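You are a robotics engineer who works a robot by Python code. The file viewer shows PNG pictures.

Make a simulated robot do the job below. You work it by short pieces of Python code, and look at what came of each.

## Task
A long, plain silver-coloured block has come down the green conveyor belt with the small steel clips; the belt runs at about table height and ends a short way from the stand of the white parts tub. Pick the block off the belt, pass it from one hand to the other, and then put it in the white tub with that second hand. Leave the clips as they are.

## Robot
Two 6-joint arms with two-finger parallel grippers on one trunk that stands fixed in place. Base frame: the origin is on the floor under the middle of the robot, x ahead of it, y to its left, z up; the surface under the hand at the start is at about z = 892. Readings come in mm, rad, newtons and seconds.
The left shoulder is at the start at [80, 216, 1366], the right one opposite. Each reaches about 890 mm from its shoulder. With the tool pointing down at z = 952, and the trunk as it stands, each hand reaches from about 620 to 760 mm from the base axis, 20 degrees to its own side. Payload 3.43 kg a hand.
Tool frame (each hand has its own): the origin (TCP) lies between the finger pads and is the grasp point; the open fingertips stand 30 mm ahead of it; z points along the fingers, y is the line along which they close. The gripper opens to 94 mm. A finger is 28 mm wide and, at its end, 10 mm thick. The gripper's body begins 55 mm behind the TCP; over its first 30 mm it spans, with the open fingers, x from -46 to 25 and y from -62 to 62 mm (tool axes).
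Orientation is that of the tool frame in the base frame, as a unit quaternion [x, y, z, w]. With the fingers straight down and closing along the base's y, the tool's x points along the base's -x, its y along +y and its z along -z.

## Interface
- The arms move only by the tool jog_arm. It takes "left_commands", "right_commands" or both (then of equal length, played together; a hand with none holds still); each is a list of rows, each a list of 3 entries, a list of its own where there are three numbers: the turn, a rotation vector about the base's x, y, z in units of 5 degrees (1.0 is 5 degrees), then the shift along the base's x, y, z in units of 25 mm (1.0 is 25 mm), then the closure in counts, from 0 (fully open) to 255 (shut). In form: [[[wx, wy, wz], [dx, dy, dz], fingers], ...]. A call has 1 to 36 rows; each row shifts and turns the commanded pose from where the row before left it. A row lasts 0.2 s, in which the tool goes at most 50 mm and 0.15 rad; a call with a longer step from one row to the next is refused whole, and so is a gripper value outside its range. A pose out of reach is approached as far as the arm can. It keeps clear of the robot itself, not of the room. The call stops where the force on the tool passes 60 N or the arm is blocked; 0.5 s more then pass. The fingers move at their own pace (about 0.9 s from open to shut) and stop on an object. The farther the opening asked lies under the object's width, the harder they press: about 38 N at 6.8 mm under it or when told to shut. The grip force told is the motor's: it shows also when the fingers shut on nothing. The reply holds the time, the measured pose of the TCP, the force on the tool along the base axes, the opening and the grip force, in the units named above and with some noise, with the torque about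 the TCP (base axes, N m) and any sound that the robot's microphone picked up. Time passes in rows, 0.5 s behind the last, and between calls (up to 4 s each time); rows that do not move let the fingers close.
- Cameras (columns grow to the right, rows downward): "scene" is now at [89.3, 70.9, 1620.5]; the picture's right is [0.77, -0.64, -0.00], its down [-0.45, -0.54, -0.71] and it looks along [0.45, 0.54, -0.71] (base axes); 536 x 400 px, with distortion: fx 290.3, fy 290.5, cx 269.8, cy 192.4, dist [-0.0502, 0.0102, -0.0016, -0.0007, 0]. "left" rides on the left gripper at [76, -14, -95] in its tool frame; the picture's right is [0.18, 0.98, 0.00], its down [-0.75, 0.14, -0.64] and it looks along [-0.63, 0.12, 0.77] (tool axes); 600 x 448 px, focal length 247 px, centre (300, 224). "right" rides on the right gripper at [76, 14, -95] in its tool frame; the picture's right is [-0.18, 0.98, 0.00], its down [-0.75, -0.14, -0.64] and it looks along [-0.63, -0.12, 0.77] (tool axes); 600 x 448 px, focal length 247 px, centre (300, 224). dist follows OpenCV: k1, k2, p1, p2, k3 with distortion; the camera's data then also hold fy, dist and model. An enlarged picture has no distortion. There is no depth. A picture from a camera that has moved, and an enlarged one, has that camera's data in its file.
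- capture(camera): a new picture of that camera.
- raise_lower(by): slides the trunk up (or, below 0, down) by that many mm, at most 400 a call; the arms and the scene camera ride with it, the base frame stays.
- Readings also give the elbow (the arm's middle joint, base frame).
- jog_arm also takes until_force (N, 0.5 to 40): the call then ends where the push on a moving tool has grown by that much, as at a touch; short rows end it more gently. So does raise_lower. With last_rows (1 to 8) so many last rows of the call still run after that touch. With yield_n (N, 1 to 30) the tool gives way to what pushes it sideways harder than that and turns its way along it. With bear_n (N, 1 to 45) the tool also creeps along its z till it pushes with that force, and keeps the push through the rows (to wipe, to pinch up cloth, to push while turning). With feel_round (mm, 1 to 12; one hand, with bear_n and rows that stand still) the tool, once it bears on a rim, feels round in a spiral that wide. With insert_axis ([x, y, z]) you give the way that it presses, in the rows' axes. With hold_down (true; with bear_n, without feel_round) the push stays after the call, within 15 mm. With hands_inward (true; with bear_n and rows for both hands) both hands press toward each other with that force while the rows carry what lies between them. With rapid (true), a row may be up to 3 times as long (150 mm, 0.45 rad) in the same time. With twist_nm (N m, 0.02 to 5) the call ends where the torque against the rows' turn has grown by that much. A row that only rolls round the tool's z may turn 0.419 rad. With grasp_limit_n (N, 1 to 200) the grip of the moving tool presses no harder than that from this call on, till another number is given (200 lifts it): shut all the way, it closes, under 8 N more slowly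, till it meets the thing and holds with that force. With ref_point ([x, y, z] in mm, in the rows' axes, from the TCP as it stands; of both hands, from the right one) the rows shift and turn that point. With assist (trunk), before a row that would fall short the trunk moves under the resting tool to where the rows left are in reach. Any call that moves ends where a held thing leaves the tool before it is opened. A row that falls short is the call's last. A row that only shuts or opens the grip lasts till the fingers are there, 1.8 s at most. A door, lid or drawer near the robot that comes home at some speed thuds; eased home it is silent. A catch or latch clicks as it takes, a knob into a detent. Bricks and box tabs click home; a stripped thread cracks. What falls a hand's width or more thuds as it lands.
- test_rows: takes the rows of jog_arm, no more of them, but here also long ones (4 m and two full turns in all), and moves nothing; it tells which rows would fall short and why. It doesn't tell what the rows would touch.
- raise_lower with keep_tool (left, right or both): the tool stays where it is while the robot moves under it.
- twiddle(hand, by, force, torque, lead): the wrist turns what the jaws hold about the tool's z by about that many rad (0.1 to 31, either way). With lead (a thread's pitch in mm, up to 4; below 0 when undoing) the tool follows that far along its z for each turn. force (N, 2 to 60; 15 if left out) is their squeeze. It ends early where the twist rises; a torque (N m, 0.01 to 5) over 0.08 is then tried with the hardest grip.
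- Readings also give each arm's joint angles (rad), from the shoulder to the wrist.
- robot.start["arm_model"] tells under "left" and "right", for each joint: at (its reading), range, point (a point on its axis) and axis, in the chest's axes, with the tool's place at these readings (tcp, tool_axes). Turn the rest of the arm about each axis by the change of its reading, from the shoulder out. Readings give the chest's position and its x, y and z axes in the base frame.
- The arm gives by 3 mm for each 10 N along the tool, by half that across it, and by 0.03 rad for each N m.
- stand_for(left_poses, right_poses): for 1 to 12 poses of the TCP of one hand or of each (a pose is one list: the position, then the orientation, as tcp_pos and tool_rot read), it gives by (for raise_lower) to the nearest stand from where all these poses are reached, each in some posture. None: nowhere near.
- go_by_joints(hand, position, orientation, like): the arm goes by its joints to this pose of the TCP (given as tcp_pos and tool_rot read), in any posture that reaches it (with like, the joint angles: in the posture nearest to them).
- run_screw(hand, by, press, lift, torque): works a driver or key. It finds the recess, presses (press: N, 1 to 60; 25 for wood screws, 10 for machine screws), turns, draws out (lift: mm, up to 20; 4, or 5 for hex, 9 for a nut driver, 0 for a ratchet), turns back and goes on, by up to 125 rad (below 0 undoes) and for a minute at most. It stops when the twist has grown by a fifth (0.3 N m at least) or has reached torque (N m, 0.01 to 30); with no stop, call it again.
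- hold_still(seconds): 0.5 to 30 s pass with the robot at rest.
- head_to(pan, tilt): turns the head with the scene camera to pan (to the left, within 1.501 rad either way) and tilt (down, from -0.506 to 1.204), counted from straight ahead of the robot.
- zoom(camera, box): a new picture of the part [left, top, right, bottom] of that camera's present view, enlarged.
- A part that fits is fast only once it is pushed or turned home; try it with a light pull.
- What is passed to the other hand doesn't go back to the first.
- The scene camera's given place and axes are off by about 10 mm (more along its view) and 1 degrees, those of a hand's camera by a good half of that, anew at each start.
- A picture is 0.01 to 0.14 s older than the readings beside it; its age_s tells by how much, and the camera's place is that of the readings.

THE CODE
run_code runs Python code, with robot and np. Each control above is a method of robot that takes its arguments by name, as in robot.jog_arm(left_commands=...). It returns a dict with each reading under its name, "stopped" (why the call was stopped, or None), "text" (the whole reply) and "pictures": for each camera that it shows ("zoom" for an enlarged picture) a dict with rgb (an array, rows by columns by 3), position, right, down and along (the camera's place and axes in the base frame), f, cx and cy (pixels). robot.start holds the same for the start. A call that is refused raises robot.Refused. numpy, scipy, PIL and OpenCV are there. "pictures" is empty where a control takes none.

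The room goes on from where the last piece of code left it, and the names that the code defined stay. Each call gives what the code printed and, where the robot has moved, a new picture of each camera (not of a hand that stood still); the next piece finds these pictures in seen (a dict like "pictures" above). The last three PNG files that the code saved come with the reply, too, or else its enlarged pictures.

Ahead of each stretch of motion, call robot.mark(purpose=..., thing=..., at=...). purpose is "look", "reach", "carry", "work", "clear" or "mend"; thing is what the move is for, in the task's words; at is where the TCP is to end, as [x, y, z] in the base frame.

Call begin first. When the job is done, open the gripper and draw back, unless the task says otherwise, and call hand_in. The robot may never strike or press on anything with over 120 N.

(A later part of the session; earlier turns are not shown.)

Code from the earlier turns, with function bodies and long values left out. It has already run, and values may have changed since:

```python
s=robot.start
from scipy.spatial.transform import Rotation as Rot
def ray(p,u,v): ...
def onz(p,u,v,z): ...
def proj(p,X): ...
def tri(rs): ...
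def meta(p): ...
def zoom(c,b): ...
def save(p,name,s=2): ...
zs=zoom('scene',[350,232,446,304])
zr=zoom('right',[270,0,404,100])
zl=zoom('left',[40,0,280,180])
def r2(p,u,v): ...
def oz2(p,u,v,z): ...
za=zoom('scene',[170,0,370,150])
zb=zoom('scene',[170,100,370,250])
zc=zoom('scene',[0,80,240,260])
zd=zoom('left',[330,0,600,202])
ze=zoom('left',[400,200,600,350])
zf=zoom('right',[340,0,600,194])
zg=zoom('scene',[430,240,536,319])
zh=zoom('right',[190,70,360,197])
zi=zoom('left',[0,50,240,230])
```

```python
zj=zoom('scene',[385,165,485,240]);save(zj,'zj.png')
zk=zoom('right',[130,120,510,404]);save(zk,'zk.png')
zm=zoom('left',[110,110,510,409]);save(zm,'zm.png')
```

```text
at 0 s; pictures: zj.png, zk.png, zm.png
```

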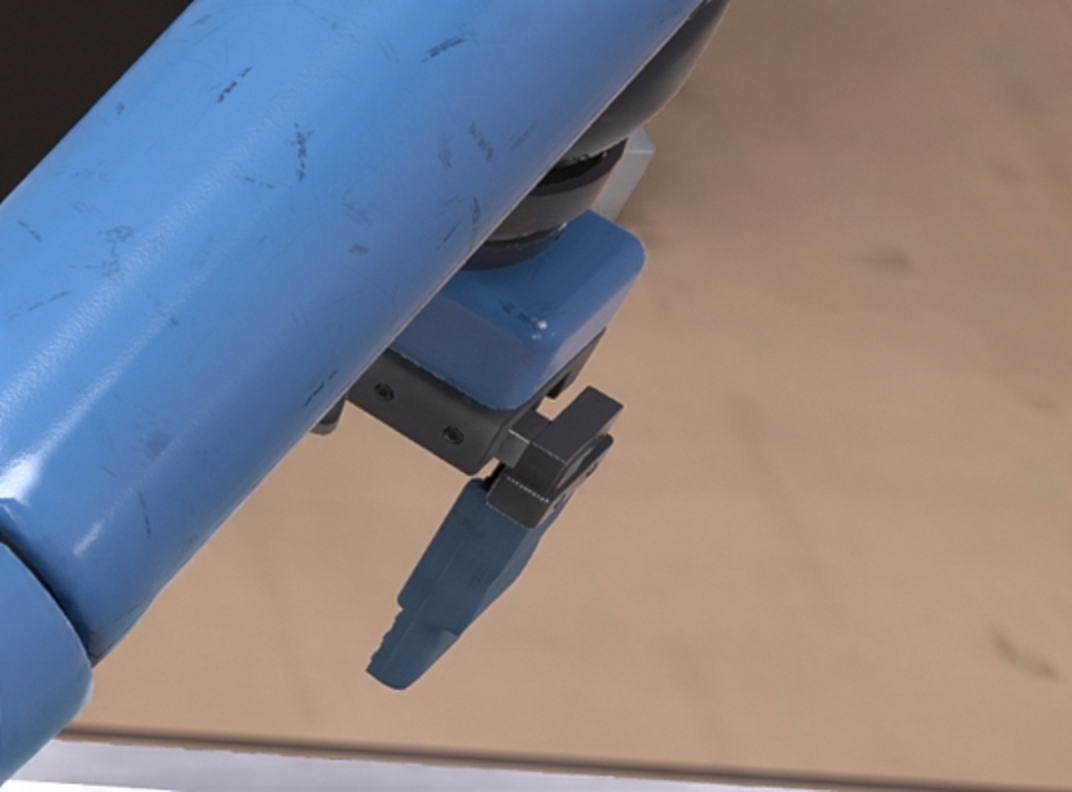

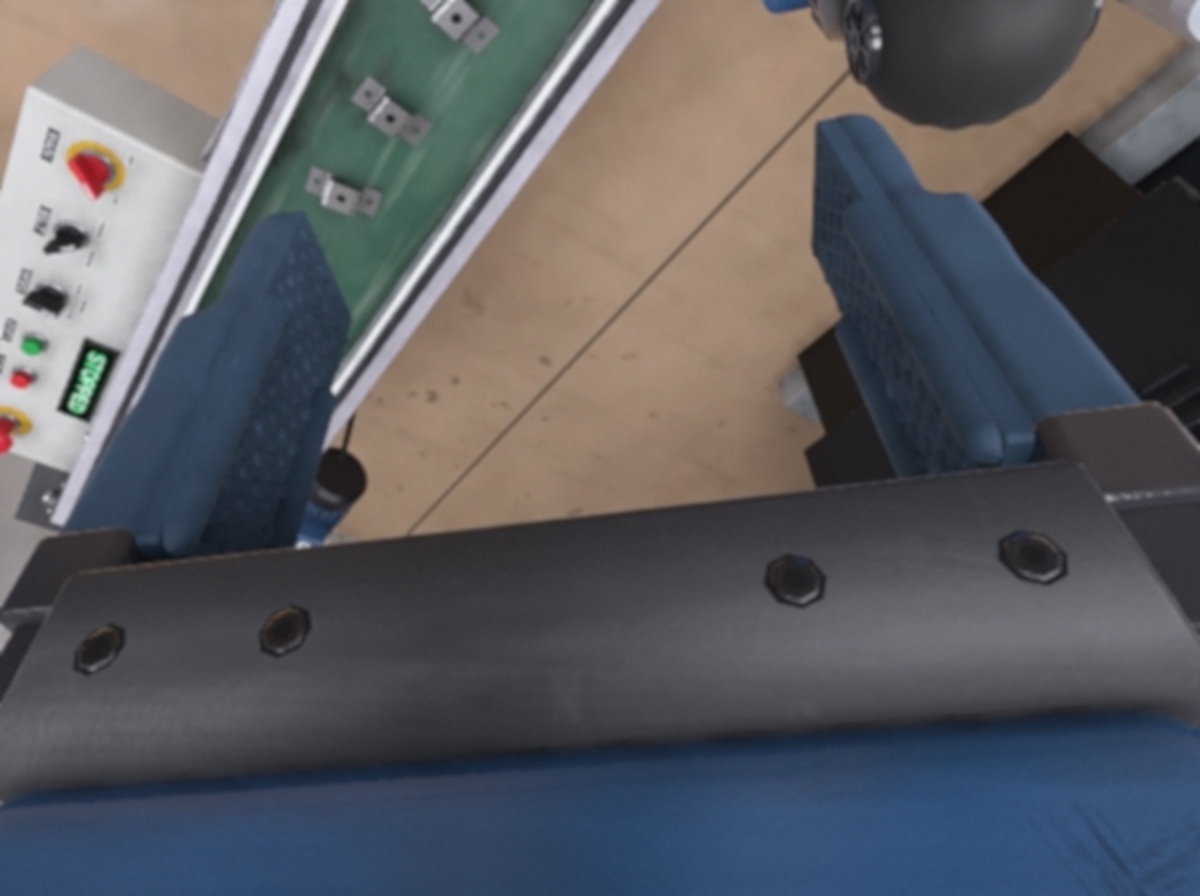

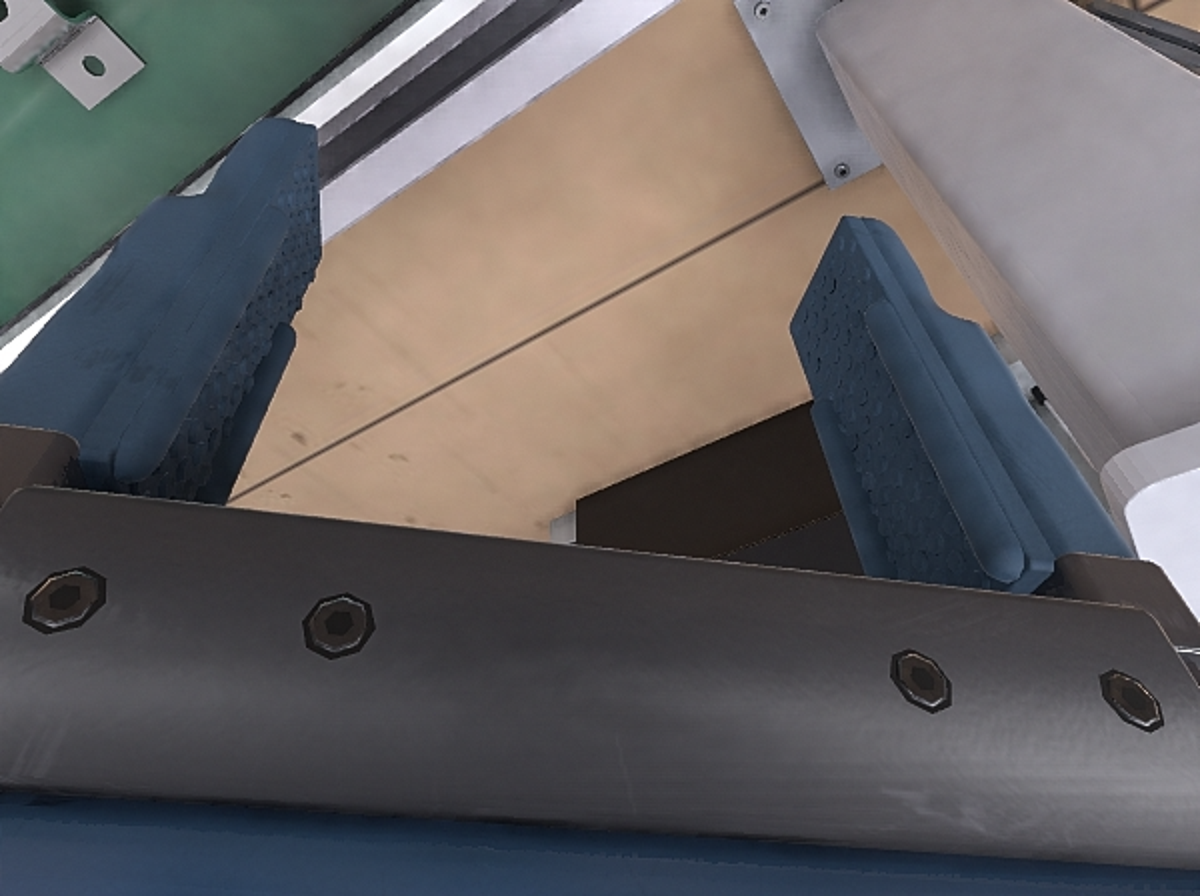

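```python
from scipy.optimize import least_squares
def pose(r,h): return np.array(r[h+'_tcp_pos'],float),Rot.from_quat(r[h+'_tool_rot']).as_matrix()
L0=pose(s,'left');R0=pose(s,'right')
def corr(p,d):
    q=dict(p);M=np.array([p['right'],p['down'],p['along']]).T
    U,_,V=np.linalg.svd(M);M=U@V
    q['position']=np.array(p['position'])+M@d[:3]
    M2=M@Rot.from_rotvec(np.radians(d[3:6])).as_matrix()
    q['right'],q['down'],q['along']=M2.T
    return q
OBS=[] # (name, cam, pic, u2, v2, sigma2px, toolpose or None)
def add(n,c,p,u,v,sg=2,T=None): OBS.append((n,c,p,(u-.5)/2,(v-.5)/2,sg/2,T))
for n,a,b,c in [('c1n',(178,359),(730,119),(429,140)),('c1m',(174,262),(792,180),(529,304)),('c1f',(133,210),(851,219),(703,408)),
                ('c2n',(525,441),(546,329),(69,373)),('c2m',(530,343),(597,394),(155,525)),('c2f',(489,290),(652,432),(336,604)),
                ('c3n',(922,488),(399,563),None),('c3m',(916,387),(449,618),None),('c3f',(854,330),(506,642),(104,814))]:
    add(n,'scene',zg,*a);add(n,'right',zh,*b)
    if c: add(n,'left',zi,*c)
add('pedn','scene',zb,876,291);add('pedn','left',ze,729,478);add('pedn','right',zf,891,554)
add('pedf','scene',zb,864,172);add('pedf','left',ze,772,723);add('pedf','right',zf,1025,709)
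add('tile','left',zd,709,503,3);add('tile','right',zf,793,103,3)
add('pbase','left',zd,620,488,3);add('pbase','right',zf,695,130,3)
add('bFR','scene',zs,787,297,5);add('bFR','right',zr,509,592,5);add('bFR','left',zl,642,305,10)
add('bNR','scene',zs,832,459,5);add('bNR','right',zr,346,461,5)
add('cab','left',zm,577,499,3);add('cab','right',zk,1068,132,3)
for n,a,b in [('s1',(64,599),(99,649)),('s2',(339,625),(285,630)),('s3',(921,680),(795,580)),('s4',(1132,700),(1033,557))]:
    add(n,'left',zm,*a,3,T='own');add(n,'right',zk,*b,3,T='own')
add('s1','scene',zj,453,435,4,T=L0);add('s2','scene',zj,384,392,4,T=L0)
for n,a,b in [('t-+',(316,126),(303,212)),('t--',(322,250),(350,320)),('t++',(843,216),(817,123)),('t+-',(790,328),(812,245))]:
    add(n,'left',zm,*a,4,T='own');add(n,'right',zk,*b,4,T='own')
add('t-+','scene',zj,366,671,5,T=L0)
def camM(p):
    M=np.array([p['right'],p['down'],p['along']]).T;U,_,V=np.linalg.svd(M);return U@V
# nominal mounts
ML=L0[1].T@camM(s['pictures']['left']);MR=R0[1].T@camM(s['pictures']['right'])
print(ML.T,MR.T)
Fy=np.diag([1,-1,1]);Fx=np.diag([-1,1,1])
Mavg=(ML+Fy@MR@Fx)/2;U,_,V=np.linalg.svd(Mavg);Mavg=U@V
MNT={'left':(np.array([76,-14,-95.]),Mavg),'right':(np.array([76,14,-95.]),Fy@Mavg@Fx)}
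def toolof(p,h):
    t,M=MNT[h];R=camM(p)@M.T;return np.array(p['position'])-R@t,R
CAMS=['scene','left','right']
ZP={'tile':(0,1),'pbase':(5,4)}
def toolpt(n,g):
    xs,ya,yb,zs_,xt,yt,zt=g
    if n[0]=='s': return np.array([xs,{'1':-ya,'2':-yb,'3':yb,'4':ya}[n[1]],zs_])
    return np.array([xt*(1 if n[2]=='+' else -1),yt*(1 if n[1]=='+' else -1),zt])
def BA(verbose=True):
    names=sorted({o[0] for o in OBS if o[6] is None})
    X0=[tri([ray(o[2],o[3],o[4]) for o in OBS if o[0]==n])[0] for n in names]
    g0=np.array([25,38,21,-62,12,47,30.]);gs=np.array([3,10,10,10,3,.7,.7])
    x0=np.r_[np.zeros(18),g0,np.ravel(X0)]
    sg=np.r_[[8,8,14,.9,.9,.9],[4,4,6,.5,.5,.5]*2]
    def res(x):
        D={c:x[6*i:6*i+6] for i,c in enumerate(CAMS)};g=x[18:25];X=dict(zip(names,x[25:].reshape(-1,3)))
        r=[]
        for n,c,p,u,v,sp,T in OBS:
            if T is None: P=X[n]
            else:
                t,R=toolof(p,c) if isinstance(T,str) else T
                P=t+R@toolpt(n,g)
            r+=list((proj(corr(p,D[c]),P)-[u,v])/sp)
        r+=list(x[:18]/sg)+list((g-g0)/gs)
        for n,(z,sz) in ZP.items():
            if n in X: r.append((X[n][2]-z)/sz)
        fl=[X[n][2] for n in names if n[0]=='c' and n[1].isdigit() and n[2] in 'nf']
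        r+=list((np.array(fl)-np.mean(fl))/.3)
        return np.array(r)
    sol=least_squares(res,x0,loss='soft_l1',f_scale=2,x_scale='jac')
    x=sol.x;C=np.sqrt(np.diag(np.linalg.inv(sol.jac.T@sol.jac)))
    D={c:x[6*i:6*i+6] for i,c in enumerate(CAMS)};X=dict(zip(names,x[25:].reshape(-1,3)))
    if verbose:
        for i,c in enumerate(CAMS): print(c,D[c],'+-',C[6*i:6*i+6])
        print('g',x[18:25])
        for i,n in enumerate(names): print(n,X[n],C[25+3*i:28+3*i])
        rr=res(x)[:2*len(OBS)].reshape(-1,2)
        print('rms',np.sqrt((rr**2).mean()),[(o[0],o[1],np.round(e,1)) for o,e in zip(OBS,rr) if np.abs(e).max()>2])
    return D,X,x[18:25]
D,X,G=BA()
```

```text
[[ 0.187  0.982 -0.   ]
 [-0.753  0.143 -0.643]
 [-0.631  0.12   0.766]] [[-0.183  0.983  0.001]
 [-0.755 -0.14  -0.641]
 [-0.63  -0.118  0.768]]
scene [-7.457  6.529 -6.383 -1.308 -0.469  0.333] +- [2.942 3.542 2.708 0.192 0.207 0.196]
left [-1.018 -1.975  6.618 -0.357 -0.17  -0.04 ] +- [0.329 0.665 1.658 0.189 0.149 0.142]
right [-2.784 -2.823 -4.53  -0.504 -0.505  0.159] +- [0.332 0.631 1.735 0.093 0.134 0.14 ]
g [ 23.838  38.928  21.335 -62.709  13.08   47.283  29.878]
bFR [648.392 121.662 929.196] [1.346 0.903 2.652]
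bNR [617.357  90.125 928.09 ] [1.572 0.989 3.225]
c1f [713.183  78.509 900.155] [1.225 0.732 1.796]
c1m [695.132  62.246 912.61 ] [1.216 0.803 1.827]
c1n [677.322  46.093 900.119] [1.224 0.774 1.786]
c2f [767.476  -1.164 900.137] [1.417 0.975 1.797]
c2m [747.361 -14.653 912.616] [1.393 0.982 1.813]
c2n [727.281 -28.2   900.161] [1.397 0.997 1.788]
c3f [834.472 -74.066 900.169] [1.669 1.247 1.811]
c3m [815.551 -89.074 912.777] [2.134 1.318 2.649]
c3n [ 796.744 -104.115  900.153] [1.718 1.23  1.811]
cab [909.89  262.958 881.617] [5.591 2.753 5.63 ]
pbase [781.804 960.081   4.987] [3.499 4.295 3.987]
pedf [984.083 734.682 865.767] [2.864 3.595 3.147]
pedn [870.747 620.591 865.815] [2.181 2.862 2.766]
tile [ 778.635 1055.457    0.009] [3.562 3.745 1.   ]
rms 7.6210708140718735 [('cab', 'right', array([-84.1,  -0.1]))]
at 0 s; pictures: none, as the robot has not moved
```

```python
OBS[:]=[o for o in OBS if o[0]!='cab']
D,X,G=BA()
def cz(p,c,u,v,z): return oz2(corr(p,D[c]),u,v,z)
def cr(p,c,u,v): return r2(corr(p,D[c]),u,v)
zt=X['bFR'][2]
P=[cz(zs,'scene',*q,zt) for q in [(787,297),(832,459),(235,414),(211,257)]]
print('block top',np.array(P),[np.linalg.norm(P[i]-P[(i+1)%4]) for i in range(4)],np.mean(P,0))
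for zb_ in (890,894,898): print(zb_,[cz(zs,'scene',*q,zb_) for q in [(789,519),(208,474)]])
print('post foot',cz(zd,'left',680,375,5),cz(zd,'left',657,365,5),cz(zd,'left',708,338,5),cz(zd,'left',665,412,5))
print('pedestal',[cz(zb,'scene',*q,866) for q in [(622,131),(918,141),(946,333),(606,318)]])
for z in (800,850,900,950,1000,1050):
    print('tub',z,[cz(zc,'scene',*q,z)[:2].round() for q in [(455,150),(975,170),(215,410),(920,370)]])
```

```text
scene [-6.79   6.762 -6.559 -1.291 -0.517  0.323] +- [2.937 3.544 2.706 0.192 0.207 0.196]
left [-1.05  -1.943  6.609 -0.342 -0.156 -0.045] +- [0.329 0.665 1.655 0.189 0.149 0.142]
right [-2.804 -2.799 -4.555 -0.496 -0.484  0.164] +- [0.331 0.631 1.733 0.093 0.134 0.14 ]
g [ 23.799  38.951  21.347 -62.711  13.08   47.287  29.876]
bFR [648.305 121.793 929.437] [1.344 0.902 2.646]
bNR [617.283  90.262 928.307] [1.571 0.987 3.22 ]
c1f [713.059  78.673 900.378] [1.223 0.731 1.793]
c1m [695.025  62.425 912.848] [1.214 0.802 1.824]
c1n [677.242  46.269 900.339] [1.223 0.774 1.783]
c2f [767.321  -0.912 900.354] [1.415 0.974 1.794]
c2m [747.241 -14.41  912.806] [1.391 0.981 1.81 ]
c2n [727.175 -27.944 900.373] [1.395 0.996 1.785]
c3f [834.271 -73.72  900.38 ] [1.667 1.245 1.808]
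c3m [815.421 -88.745 912.955] [2.131 1.315 2.646]
c3n [ 796.604 -103.773  900.369] [1.715 1.228 1.808]
pbase [781.467 960.556   4.94 ] [3.499 4.298 3.987]
pedf [984.452 735.573 865.352] [2.872 3.608 3.153]
pedn [870.98  621.279 865.431] [2.181 2.864 2.767]
tile [ 778.279 1055.944    0.006] [3.561 3.737 1.   ]
rms 0.24060740523924612 []
block top [[648.938 121.329 929.437]
 [616.412  90.462 929.437]
 [515.311 190.639 929.437]
 [546.983 221.765 929.437]] [np.float64(44.8405673992417), np.float64(142.32627419051994), np.float64(44.40665222381552), np.float64(143.11585996303387)] [581.911 156.049 929.437]
890 [array([623.548,  89.944, 890.   ]), array([521.049, 191.663, 890.   ])]
894 [array([620.561,  89.823, 894.   ]), array([518.623, 190.986, 894.   ])]
898 [array([617.573,  89.703, 898.   ]), array([516.197, 190.308, 898.   ])]
post foot [685.035 953.646   5.   ] [681.767 928.288   5.   ] [654.61  958.927   5.   ] [714.452 959.842   5.   ]
pedestal [array([868.337, 915.587, 866.   ]), array([1054.726,  735.901,  866.   ]), array([872.743, 552.689, 866.   ]), array([687.892, 732.479, 866.   ])]
tub 800 [array([ 236., 1752.]), array([ 717., 1278.]), array([-105., 1397.]), array([468., 992.])]
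tub 850 [array([ 226., 1649.]), array([ 678., 1204.]), array([ -94., 1316.]), array([444., 936.])]
tub 900 [array([ 217., 1546.]), array([ 639., 1131.]), array([ -82., 1235.]), array([420., 880.])]
tub 950 [array([ 207., 1444.]), array([ 600., 1057.]), array([ -71., 1154.]), array([396., 823.])]
tub 1000 [array([ 197., 1341.]), array([561., 983.]), array([ -60., 1073.]), array([373., 767.])]
tub 1050 [array([ 188., 1239.]), array([522., 909.]), array([-49., 992.]), array([349., 711.])]
at 0 s; pictures: none, as the robot has not moved
```

```python
print('foot?',cz(zd,'left',1197,207,3),cz(zd,'left',1197,266,3))
for z in (950,1000,1050,1100,1150):
    c=[cz(zb,'scene',*q,z) for q in [(323,214),(406,217),(394,270),(308,266)]]
    print(z,np.mean(c,0),[round(np.linalg.norm(c[i]-c[(i+1)%4]),1) for i in range(4)])
    c=[cz(zc,'scene',*q,z) for q in [(127,233),(184,236),(143,272),(87,268)]]
    print('   ',np.mean(c,0),[round(np.linalg.norm(c[i]-c[(i+1)%4]),1) for i in range(4)])
zn=zoom('left',[520,0,600,90]);save(zn,'zn.png')
zo=zoom('scene',[185,105,275,172]);save(zo,'zo.png')
zp=zoom('scene',[0,100,120,190]);save(zp,'zp.png')
AM=s['arm_model']
def fk(h,q,chest=np.array([0.3,-1.3,1365.9]),full=False):
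    m=AM[h];R=np.eye(3);t=np.zeros(3);pts=[]
    for i in range(7):
        a=np.array(m['axis'][i]);p=np.array(m['point'][i]);pts.append(R@p+t+chest)
        if np.linalg.norm(a)<.5: continue
        Ri=Rot.from_rotvec(a/np.linalg.norm(a)*(q[i]-m['at'][i])).as_matrix()
        t=t+R@(p-Ri@p);R=R@Ri
    P=R@np.array(m['tcp'])+t+chest;T=R@np.array(m['tool_axes']).T
    return (P,T,np.array(pts)) if full else (P,T)
IDX=[0,1,3,4,5,6]
def ik(h,P,T,q0,cz_=1365.9):
    m=AM[h];rg=np.array(m['range'])[IDX];ch=np.array([0.3,-1.3,cz_])
    def f(x):
        q=np.zeros(7);q[IDX]=x;p,t=fk(h,q,ch)
        return np.r_[(p-P),200*Rot.from_matrix(t@T.T).as_rotvec()]
    x0=np.clip(np.array(q0)[IDX],rg[:,0]+1e-4,rg[:,1]-1e-4)
    r=least_squares(f,x0,bounds=(rg[:,0],rg[:,1]));q=np.zeros(7);q[IDX]=r.x
    return q,float(np.linalg.norm(r.fun))
print(fk('left',s['left_joint angles']),fk('right',s['right_joint angles']))
```

```text
foot? [ 495.772 1293.699    3.   ] [ 530.032 1332.712    3.   ]
950 [539.905 839.255 950.   ] [np.float64(61.9), np.float64(62.8), np.float64(61.8), np.float64(61.9)]
    [ -82.675 1452.796  950.   ] [np.float64(58.9), np.float64(57.8), np.float64(57.1), np.float64(56.5)]
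1000 [ 505.457  781.729 1000.   ] [np.float64(57.3), np.float64(58.1), np.float64(57.2), np.float64(57.3)]
    [ -70.686 1349.507 1000.   ] [np.float64(54.5), np.float64(53.5), np.float64(52.8), np.float64(52.3)]
1050 [ 471.01   724.202 1050.   ] [np.float64(52.7), np.float64(53.4), np.float64(52.6), np.float64(52.7)]
    [ -58.698 1246.219 1050.   ] [np.float64(50.1), np.float64(49.2), np.float64(48.6), np.float64(48.1)]
1100 [ 436.562  666.676 1100.   ] [np.float64(48.0), np.float64(48.7), np.float64(48.0), np.float64(48.1)]
    [ -46.709 1142.93  1100.   ] [np.float64(45.7), np.float64(44.9), np.float64(44.3), np.float64(43.9)]
1150 [ 402.114  609.149 1150.   ] [np.float64(43.4), np.float64(44.0), np.float64(43.4), np.float64(43.5)]
    [ -34.72  1039.642 1150.   ] [np.float64(41.3), np.float64(40.6), np.float64(40.1), np.float64(39.7)]
(array([ 682.248,  214.197, 1029.332]), array([[-1., -0.,  0.],
       [-0.,  1.,  0.],
       [-0.,  0., -1.]])) (array([ 642.111,   72.773, 1418.049]), array([[-1.,  0., -0.],
       [ 0.,  1., -0.],
       [ 0., -0., -1.]]))
at 0 s; pictures: zn.png, zo.png, zp.png
```

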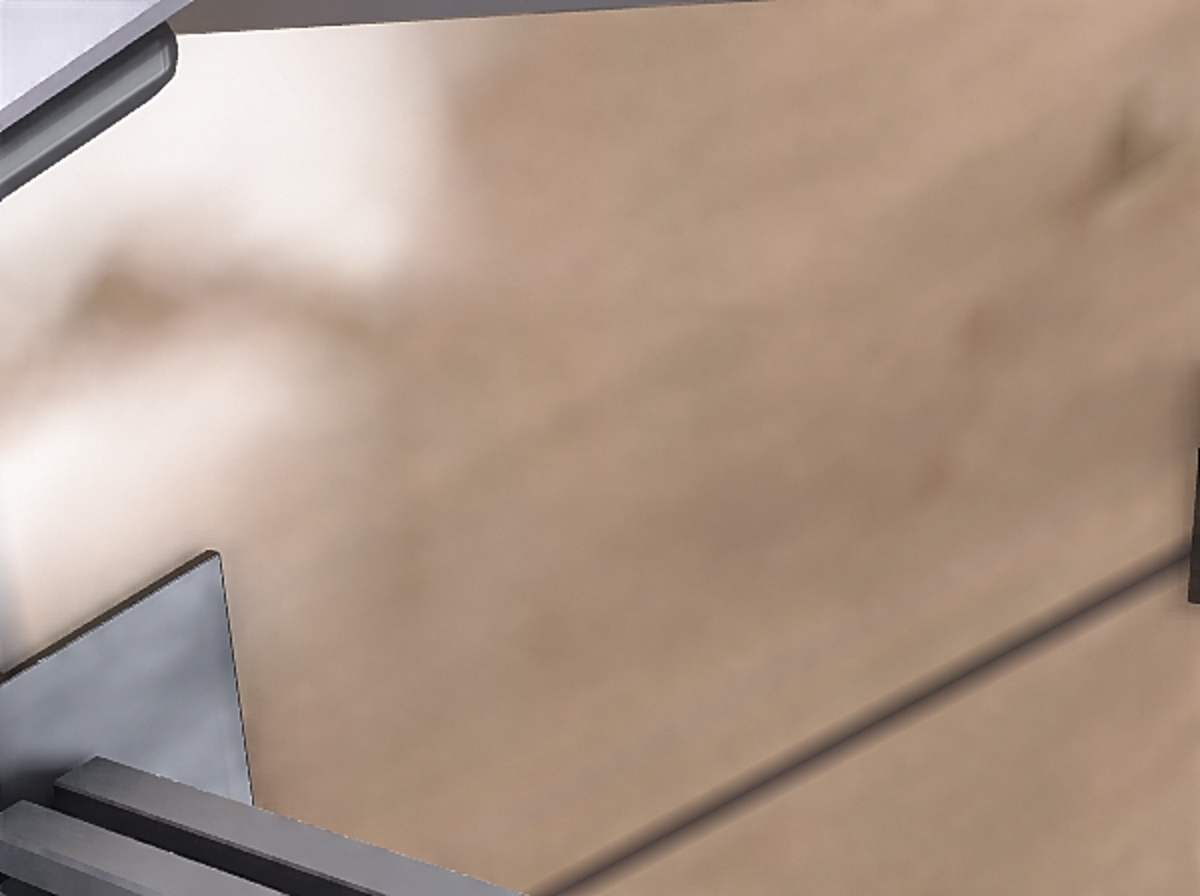

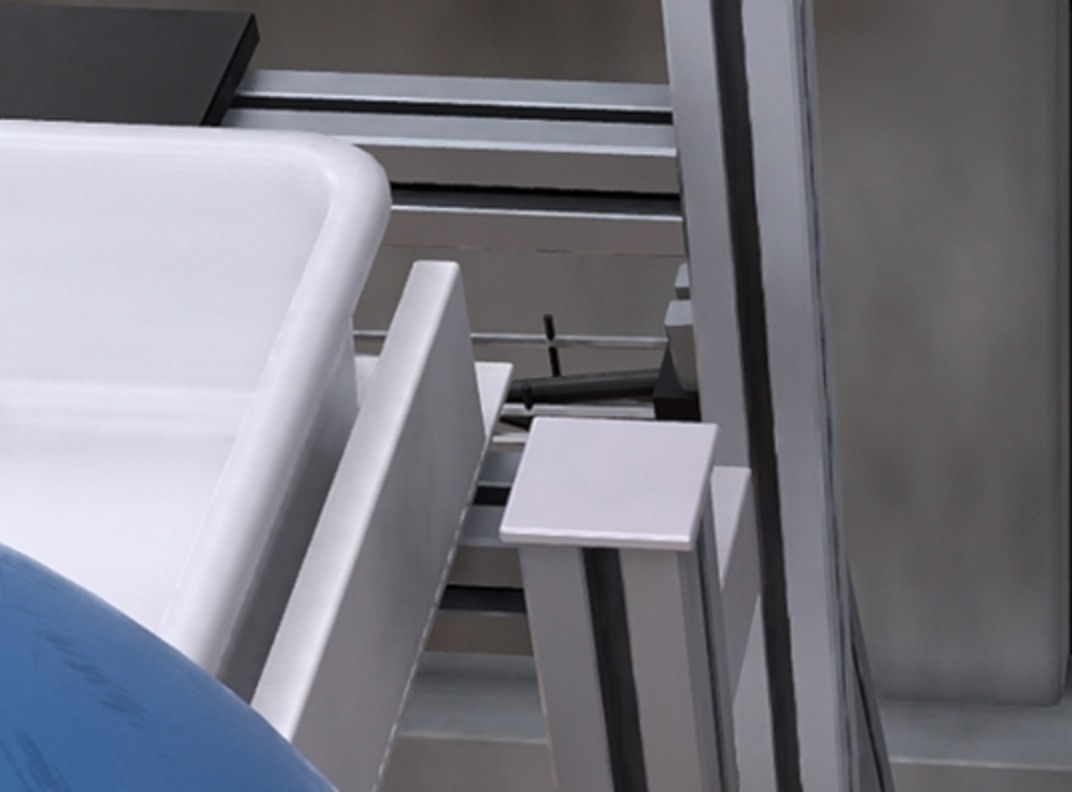

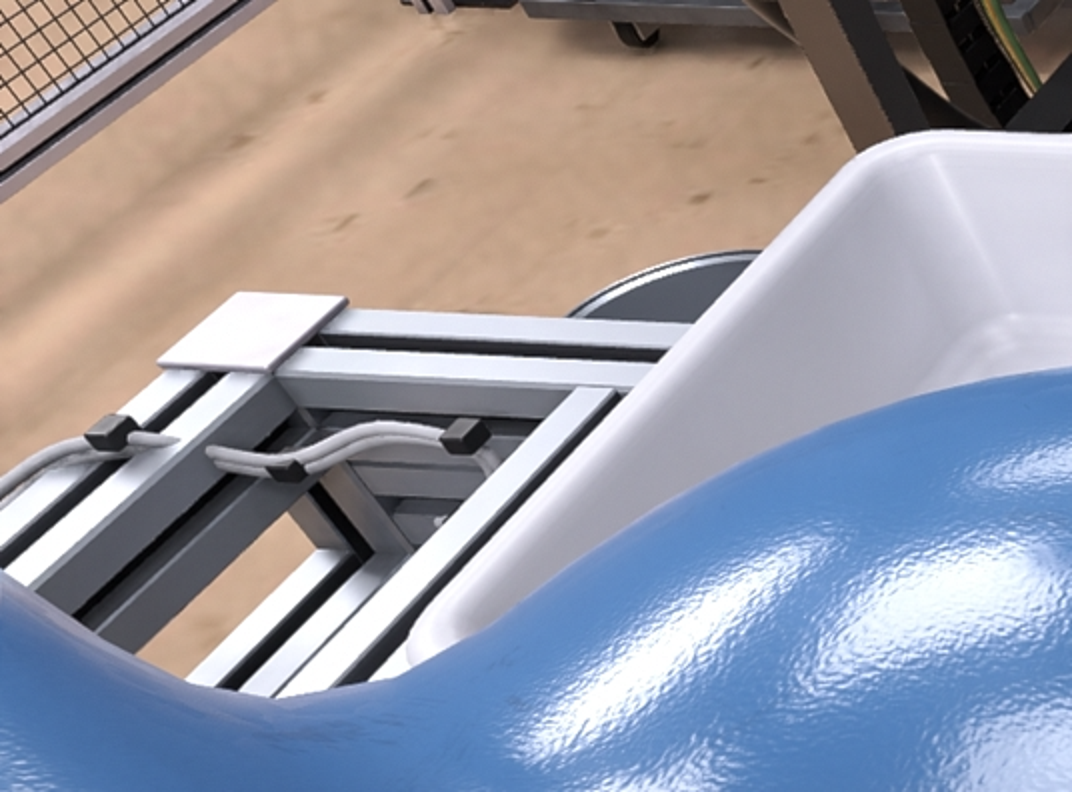

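```python
Cb=np.array([581.9,156.0,0]);ang=np.radians(-44.6)
U=np.array([np.cos(ang),np.sin(ang),0]);W=np.array([-U[1],U[0],0]);Z=np.array([0,0,1.])
# rails
for nm,pts in [('far belt edge',[(400,168),(1000,208)])]:
    print(nm,[((cz(zs,'scene',*q,898)-Cb)@W).round(1) for q in pts])
for z in (910,915,920,925):
    print(z,'far rail top inner',((cz(zs,'scene',1000,149,z)-Cb)@W).round(1),'near rail inner',((cz(zs,'scene',700,686,z)-Cb)@W).round(1),
      'R:',((cz(zr,'right',120,300,z)-Cb)@W).round(1),((cz(zr,'right',800,596,z)-Cb)@W).round(1),'end',((cz(zs,'scene',5,520,z)-Cb)@U).round(1))
def frame(x,z):
    z=z/np.linalg.norm(z);x=x-z*(x@z);x/=np.linalg.norm(x);return np.array([x,np.cross(z,x),z]).T
def ease(n,a=.25):
    t=(np.arange(n)+.5)/n;v=np.minimum(1,np.minimum(t,1-t)/a);v=np.sin(v*np.pi/2)**1.5;return np.cumsum(v)/v.sum()
def rows_of(start,poses,grip):
    out=[];p,R=start
    for i,(p2,R2) in enumerate(poses):
        rv=Rot.from_matrix(R2@R.T).as_rotvec();g=grip[i] if np.ndim(grip) else grip
        out.append([[float(v) for v in np.degrees(rv)/5],[float(v) for v in (p2-p)/25],int(round(g))]);p,R=p2,R2
    return out
def lin(a,b,ts):
    rv=Rot.from_matrix(b[1]@a[1].T).as_rotvec()
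    return [(a[0]+(b[0]-a[0])*t,Rot.from_rotvec(rv*t).as_matrix()@a[1]) for t in ts]
def stat(rows): return max(np.linalg.norm(r[1])*25 for r in rows),max(np.radians(np.linalg.norm(r[0])*5) for r in rows)
def cnt(w): return int(round(255*(1-w/94)))
RG=frame(U,-Z);Rgrasp=(Cb+35*U+933*Z,RG);Rpre=(Rgrasp[0]+80*Z,RG)
al=np.radians(30);LZ=U*np.sin(al)-Z*np.cos(al);LG=frame(-U,LZ)
tipL=Cb-35*U+(898.5+4+7)*Z;Lgrasp=(tipL-30*LZ,LG);Lwait=(Lgrasp[0]-85*LZ-25*U,LG)
qR0=np.array(s['right_joint angles']);qL0=np.array(s['left_joint angles'])
qRp,e=ik('right',*Rpre,[-.6,1,0,.8,0,-1.8,-1.8]);print(qRp,e,ik('right',*Rgrasp,qRp))
qLw,e=ik('left',*Lwait,qL0);print(Lwait[0],qLw,e,ik('left',*Lgrasp,qLw),fk('left',qLw,full=True)[2][[3,5]])
N=24;ts=ease(N,.22)
Rpath=lin(R0,Rpre,ts)
rad=np.array([.87,.49,0])
Rpath=[(p+rad*28*np.sin(np.pi*t**.8),Rot.from_rotvec(np.cross(-Z,rad)*np.radians(4)*np.sin(np.pi*t**.6)).as_matrix()@R) for (p,R),t in zip(Rpath,ts)]
Rpath=[(p+rad*14*np.sin(np.pi*t**.6),R) for (p,R),t in zip(Rpath,ts)]
tl=np.r_[ease(12,.35),np.ones(N-12)];Lpath=lin(L0,Lwait,tl)
def segd(a,b,c,d):
    t=np.linspace(0,1,15)[:,None];A=a+(b-a)*t;B=c+(d-c)*t;return np.linalg.norm(A[:,None]-B[None],axis=2).min()
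def caps(h,q,cz_=1365.9):
    P,T,pts=fk(h,q,np.array([.3,-1.3,cz_]),True)
    return [(pts[1],pts[3],70),(pts[3],pts[5],52),(pts[5],P-T[:,2]*70,65),(P-T[:,2]*60,P+T[:,2]*10,50),(P+T@[76,0,-95],P+T@[40,0,-95],25)]
qr,ql=qR0,qL0
for a,b in zip(Rpath,Lpath):
    qr,er=ik('right',*a,qr);ql,el=ik('left',*b,ql)
    d=min(segd(c[0],c[1],e[0],e[1])-c[2]-e[2] for c in caps('right',qr) for e in caps('left',ql))
    print(a[0].round(),qr[IDX].round(2),round(er,1),ql[IDX].round(2),round(el,1),round(d))
rr=rows_of(R0,Rpath,ts*cnt(76));lr=rows_of(L0,Lpath,0)
print(stat(rr),stat(lr))
print(robot.test_rows(left_commands=lr,right_commands=rr)['text'])
r3=rr+rows_of(Rpre,lin(Rpre,Rgrasp,[.5,1,1,1,1,1]),130);l3=lr+rows_of(Lwait,lin(Lwait,Lgrasp,[0,0,.4,.7,.9,1]),0)
print(robot.test_rows(left_commands=l3,right_commands=r3)['text'])
```

```text
far belt edge [np.float64(74.8), np.float64(75.0)]
910 far rail top inner 85.8 near rail inner -73.9 R: -77.9 81.5 end -126.3
915 far rail top inner 82.3 near rail inner -76.3 R: -77.8 80.3 end -127.5
920 far rail top inner 78.7 near rail inner -78.7 R: -77.7 79.1 end -128.7
925 far rail top inner 75.2 near rail inner -81.2 R: -77.6 77.9 end -129.9
[-0.584  0.938  0.     0.863  0.    -1.801 -1.779] 3.1868381367886075e-13 (array([-0.584,  0.944,  0.   ,  0.598,  0.   , -1.543, -1.779]), 1.0914712213527352e-12)
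[ 498.237  238.503 1009.093] [ 0.272  0.148  0.     2.112  0.483 -1.938 -0.8  ] 3.6933249913202015e-12 (array([ 0.124,  0.155,  0.   ,  1.847,  0.405, -1.651, -0.797]), 7.327680244260053e-14) [[ 166.642  238.406 1013.129]
 [ 425.3    310.473 1186.647]]
[ 645.   76. 1417.] [-0.48  1.9   0.12  0.   -2.01  0.47] 0.8 [ 0.    0.83  1.13  0.   -1.95 -0.01] 0.0 111
[ 649.   79. 1411.] [-0.48  1.87  0.16  0.   -2.01  0.44] 0.5 [ 0.01  0.78  1.21  0.01 -1.96 -0.05] 0.0 105
[ 654.   84. 1399.] [-0.48  1.85  0.16  0.   -1.98  0.37] 0.0 [ 0.02  0.71  1.34  0.04 -1.98 -0.11] 0.0 99
[ 658.   90. 1382.] [-0.49  1.87  0.07  0.   -1.89  0.28] 0.0 [ 0.04  0.62  1.5   0.08 -2.   -0.2 ] 0.0 96
[ 662.   96. 1362.] [-0.49  1.85  0.03  0.   -1.83  0.17] 0.8 [ 0.06  0.53  1.64  0.12 -2.   -0.29] 0.0 101
[ 665.  102. 1341.] [-0.5   1.82  0.03  0.   -1.8   0.05] 2.5 [ 0.09  0.45  1.76  0.18 -2.   -0.38] 0.0 113
[ 667.  107. 1320.] [-0.5   1.79  0.03  0.   -1.77 -0.07] 4.3 [ 0.13  0.37  1.87  0.24 -1.98 -0.47] 0.0 130
[ 667.  111. 1299.] [-0.51  1.76  0.03  0.   -1.75 -0.18] 6.2 [ 0.17  0.3   1.96  0.31 -1.97 -0.57] 0.0 150
[ 666.  114. 1278.] [-0.51  1.73  0.03  0.   -1.72 -0.3 ] 8.1 [ 0.21  0.23  2.04  0.39 -1.95 -0.67] 0.0 167
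[ 665.  117. 1257.] [-0.52  1.7   0.03 -0.   -1.7  -0.42] 10.1 [ 0.25  0.18  2.08  0.44 -1.94 -0.75] 0.0 173
[ 662.  120. 1236.] [-0.52  1.67  0.03 -0.   -1.68 -0.53] 12.0 [ 0.27  0.15  2.11  0.48 -1.94 -0.79] 0.0 170
[ 659.  122. 1215.] [-0.53  1.63  0.03 -0.   -1.66 -0.65] 14.0 [ 0.27  0.15  2.11  0.48 -1.94 -0.8 ] 0.0 159
[ 655.  124. 1194.] [-0.54  1.6   0.03 -0.   -1.64 -0.77] 15.9 [ 0.27  0.15  2.11  0.48 -1.94 -0.8 ] 0.0 145
[ 651.  126. 1173.] [-0.54  1.57  0.03 -0.   -1.62 -0.89] 17.7 [ 0.27  0.15  2.11  0.48 -1.94 -0.8 ] 0.0 133
[ 646.  127. 1153.] [-0.55  1.54  0.03 -0.   -1.6  -1.  ] 19.3 [ 0.27  0.15  2.11  0.48 -1.94 -0.8 ] 0.0 121
[ 641.  128. 1132.] [-0.55  1.51  0.03 -0.   -1.58 -1.12] 20.7 [ 0.27  0.15  2.11  0.48 -1.94 -0.8 ] 0.0 111
[ 635.  129. 1111.] [-0.56  1.48  0.03 -0.   -1.56 -1.24] 21.9 [ 0.27  0.15  2.11  0.48 -1.94 -0.8 ] 0.0 102
[ 629.  130. 1090.] [-0.56  1.45  0.03 -0.   -1.54 -1.35] 22.8 [ 0.27  0.15  2.11  0.48 -1.94 -0.8 ] 0.0 88
[ 623.  130. 1069.] [-0.57  1.41  0.03 -0.   -1.51 -1.47] 23.4 [ 0.27  0.15  2.11  0.48 -1.94 -0.8 ] 0.0 75
[ 617.  131. 1049.] [-0.57  1.38  0.03 -0.   -1.49 -1.58] 23.5 [ 0.27  0.15  2.11  0.48 -1.94 -0.8 ] 0.0 64
[ 612.  131. 1032.] [-0.58  1.36  0.03 -0.   -1.47 -1.67] 23.3 [ 0.27  0.15  2.11  0.48 -1.94 -0.8 ] 0.0 57
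[ 609.  131. 1020.] [-0.58  1.34  0.03  0.   -1.45 -1.74] 23.0 [ 0.27  0.15  2.11  0.48 -1.94 -0.8 ] 0.0 53
[ 607.  131. 1014.] [-0.58  1.33  0.03  0.   -1.45 -1.77] 22.8 [ 0.27  0.15  2.11  0.48 -1.94 -0.8 ] 0.0 52
[ 607.  131. 1013.] [-0.58  1.33  0.03  0.   -1.44 -1.78] 22.7 [ 0.27  0.15  2.11  0.48 -1.94 -0.8 ] 0.0 51
(np.float64(21.831913004247983), np.float64(0.12251990781339045)) (np.float64(22.586018067946455), np.float64(0.11241267375161426))
right hand would fall short: row 6, 8, 9, 10, 11, 12, 13, 14, 15, 16, 17, 18, 19, 20, 21, 23 (row 6: joint 3 at its end (1 is at the shoulder); short by 22.0 mm and 0.122 rad; another posture of the arm reaches the last pose; with assist the robot looks for a place from which the rows are in reach)
right hand would fall short: row 6, 8, 9, 10, 11, 12, 13, 14, 15, 16, 17, 18, 19, 20, 21, 23 (row 6: joint 3 at its end (1 is at the shoulder); short by 22.0 mm and 0.122 rad; another posture of the arm reaches the last pose; with assist the robot looks for a place from which the rows are in reach)
at 0 s; pictures: scene
```

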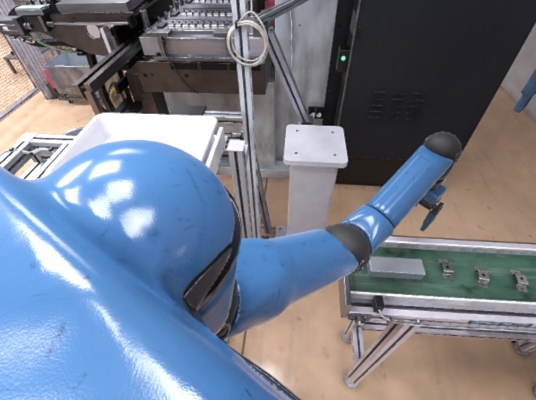

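```python
def jpath(h,a,b,qa,qb,ts,cz_=1365.9):
    ch=np.array([.3,-1.3,cz_]);A=fk(h,qa,ch);B=fk(h,qb,ch);out=[]
    ra=Rot.from_matrix(a[1]@A[1].T).as_rotvec();rb=Rot.from_matrix(b[1]@B[1].T).as_rotvec()
    for t in ts:
        p,R=fk(h,qa+(qb-qa)*t,ch)
        out.append((p+(1-t)*(a[0]-A[0])+t*(b[0]-B[0]),(Rot.from_rotvec((1-t)*ra+t*rb)*Rot.from_matrix(R)).as_matrix()))
    return out
Rpath=jpath('right',R0,Rpre,qR0,qRp,ts)
ql=qL0
for t,a,b in zip(ts,Rpath,Lpath):
    qr=qR0+(qRp-qR0)*t;ql,el=ik('left',*b,ql)
    d=min(segd(c[0],c[1],e[0],e[1])-c[2]-e[2] for c in caps('right',qr) for e in caps('left',ql))
    print(a[0].round(),round(d),end=' | ')
rr=rows_of(R0,Rpath,ts*cnt(76));print(stat(rr))
print(robot.test_rows(left_commands=lr,right_commands=rr)['text'])
r3=rr+rows_of(Rpre,lin(Rpre,Rgrasp,[.5,1,1,1,1,1]),130);l3=lr+rows_of(Lwait,lin(Lwait,Lgrasp,[0,0,.4,.7,.9,1]),0)
print(robot.test_rows(left_commands=l3,right_commands=r3)['text'])
```

```text
[ 643.   75. 1417.] 114 | [ 645.   77. 1411.] 109 | [ 648.   81. 1400.] 103 | [ 652.   86. 1383.] 100 | [ 657.   92. 1364.] 103 | [ 660.   98. 1343.] 114 | [ 663.  104. 1322.] 130 | [ 665.  109. 1300.] 149 | [ 666.  114. 1279.] 165 | [ 666.  118. 1257.] 171 | [ 665.  122. 1236.] 167 | [ 663.  126. 1214.] 155 | [ 661.  129. 1192.] 142 | [ 658.  131. 1171.] 130 | [ 654.  133. 1149.] 118 | [ 649.  134. 1128.] 108 | [ 643.  135. 1107.] 98 | [ 637.  135. 1086.] 84 | [ 629.  135. 1066.] 71 | [ 622.  134. 1046.] 61 | [ 615.  133. 1030.] 54 | [ 610.  132. 1020.] 50 | [ 607.  132. 1014.] 48 | [ 607.  131. 1013.] 48 | (np.float64(22.048366883153992), np.float64(0.12232513626962517))
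every row is in reach
every row is in reach
at 0 s; pictures: scene
```

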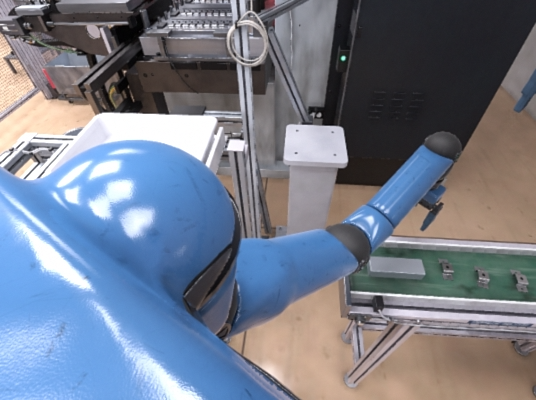

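```python
robot.mark(purpose='reach',thing='silver-coloured block',at=[float(v) for v in Rgrasp[0]])
r=robot.jog_arm(left_commands=lr,right_commands=rr)
print(r['text']);print(Rpre[0],Rot.from_matrix(RG).as_quat(),Lwait[0],Rot.from_matrix(LG).as_quat())
```

```text
clock: 5.0
left_tcp_pos: [497.8, 237.3, 1009.8]
left_tool_rot: [0.366, 0.894, -0.101, 0.238]
left_wrist_force: [0.1, -0.6, -0.1]
left_wrist_torque: [0.01, -0.02, 0.01]
left_gripper_width: 94.2
left_grasp_force: 0.0
left_joint angles: [0.269, 0.148, 0.0, 2.115, 0.485, -1.943, -0.792]
left_elbow: [167.6, 244.2, 1011.8]
right_tcp_pos: [606.2, 132.4, 1014.1]
right_tool_rot: [0.925, -0.381, -0.001, 0.001]
right_wrist_force: [0.4, 0.5, -1.5]
right_wrist_torque: [0.01, 0.01, 0.01]
right_gripper_width: 75.9
right_grasp_force: 0.0
right_joint angles: [-0.583, 0.934, 0.0, 0.871, -0.002, -1.806, -1.778]
right_elbow: [339.7, -42.3, 1181.5]
left joints allow a turn about the tool's z of: [2.094, -3.665]
right joints allow a turn about the tool's z of: [4.712, -1.222]
trunk travel left (down, up): [-698.0, 142.0]
chest position: [0.1, -1.2, 1366.4]
chest axes: [[1.0, 0.0, -0.0002], [0.0, 1.0, -0.0001], [0.0002, 0.0001, 1.0]]
head pan, tilt: [0.878, 0.785]
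[ 606.821  131.425 1013.   ] [ 0.925 -0.379  0.     0.   ] [ 498.237  238.503 1009.093] [ 0.367  0.894 -0.098  0.239]
at 5 s; pictures: scene, right, left
```

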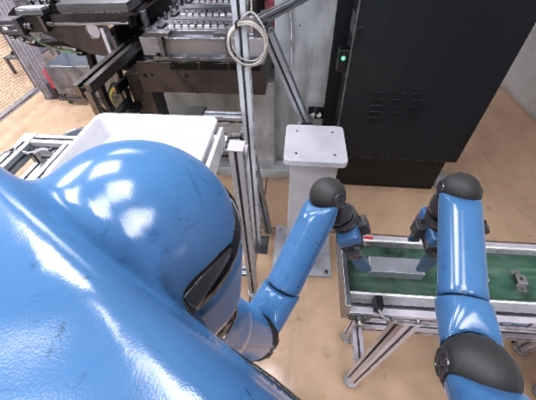

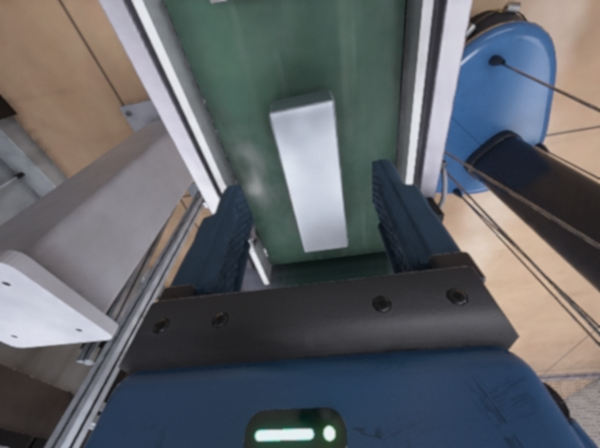

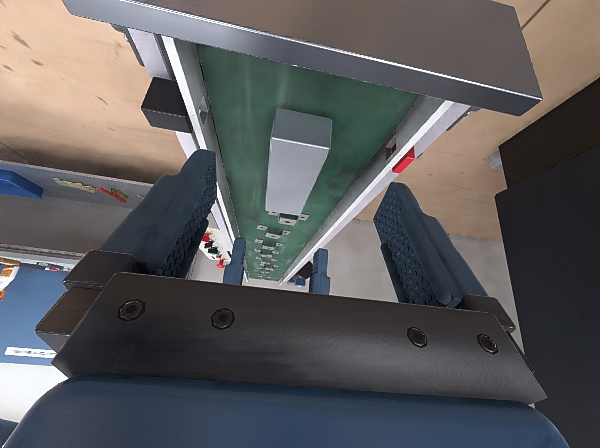

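```python
r1=r;seen1=dict(seen)
a1=zoom('right',[190,80,430,259]);save(a1,'a1.png')
a2=zoom('left',[200,100,390,242]);save(a2,'a2.png')
a3=zoom('right',[0,220,240,399]);save(a3,'a3.png')
```

```text
at 5 s; pictures: a1.png, a2.png, a3.png
```

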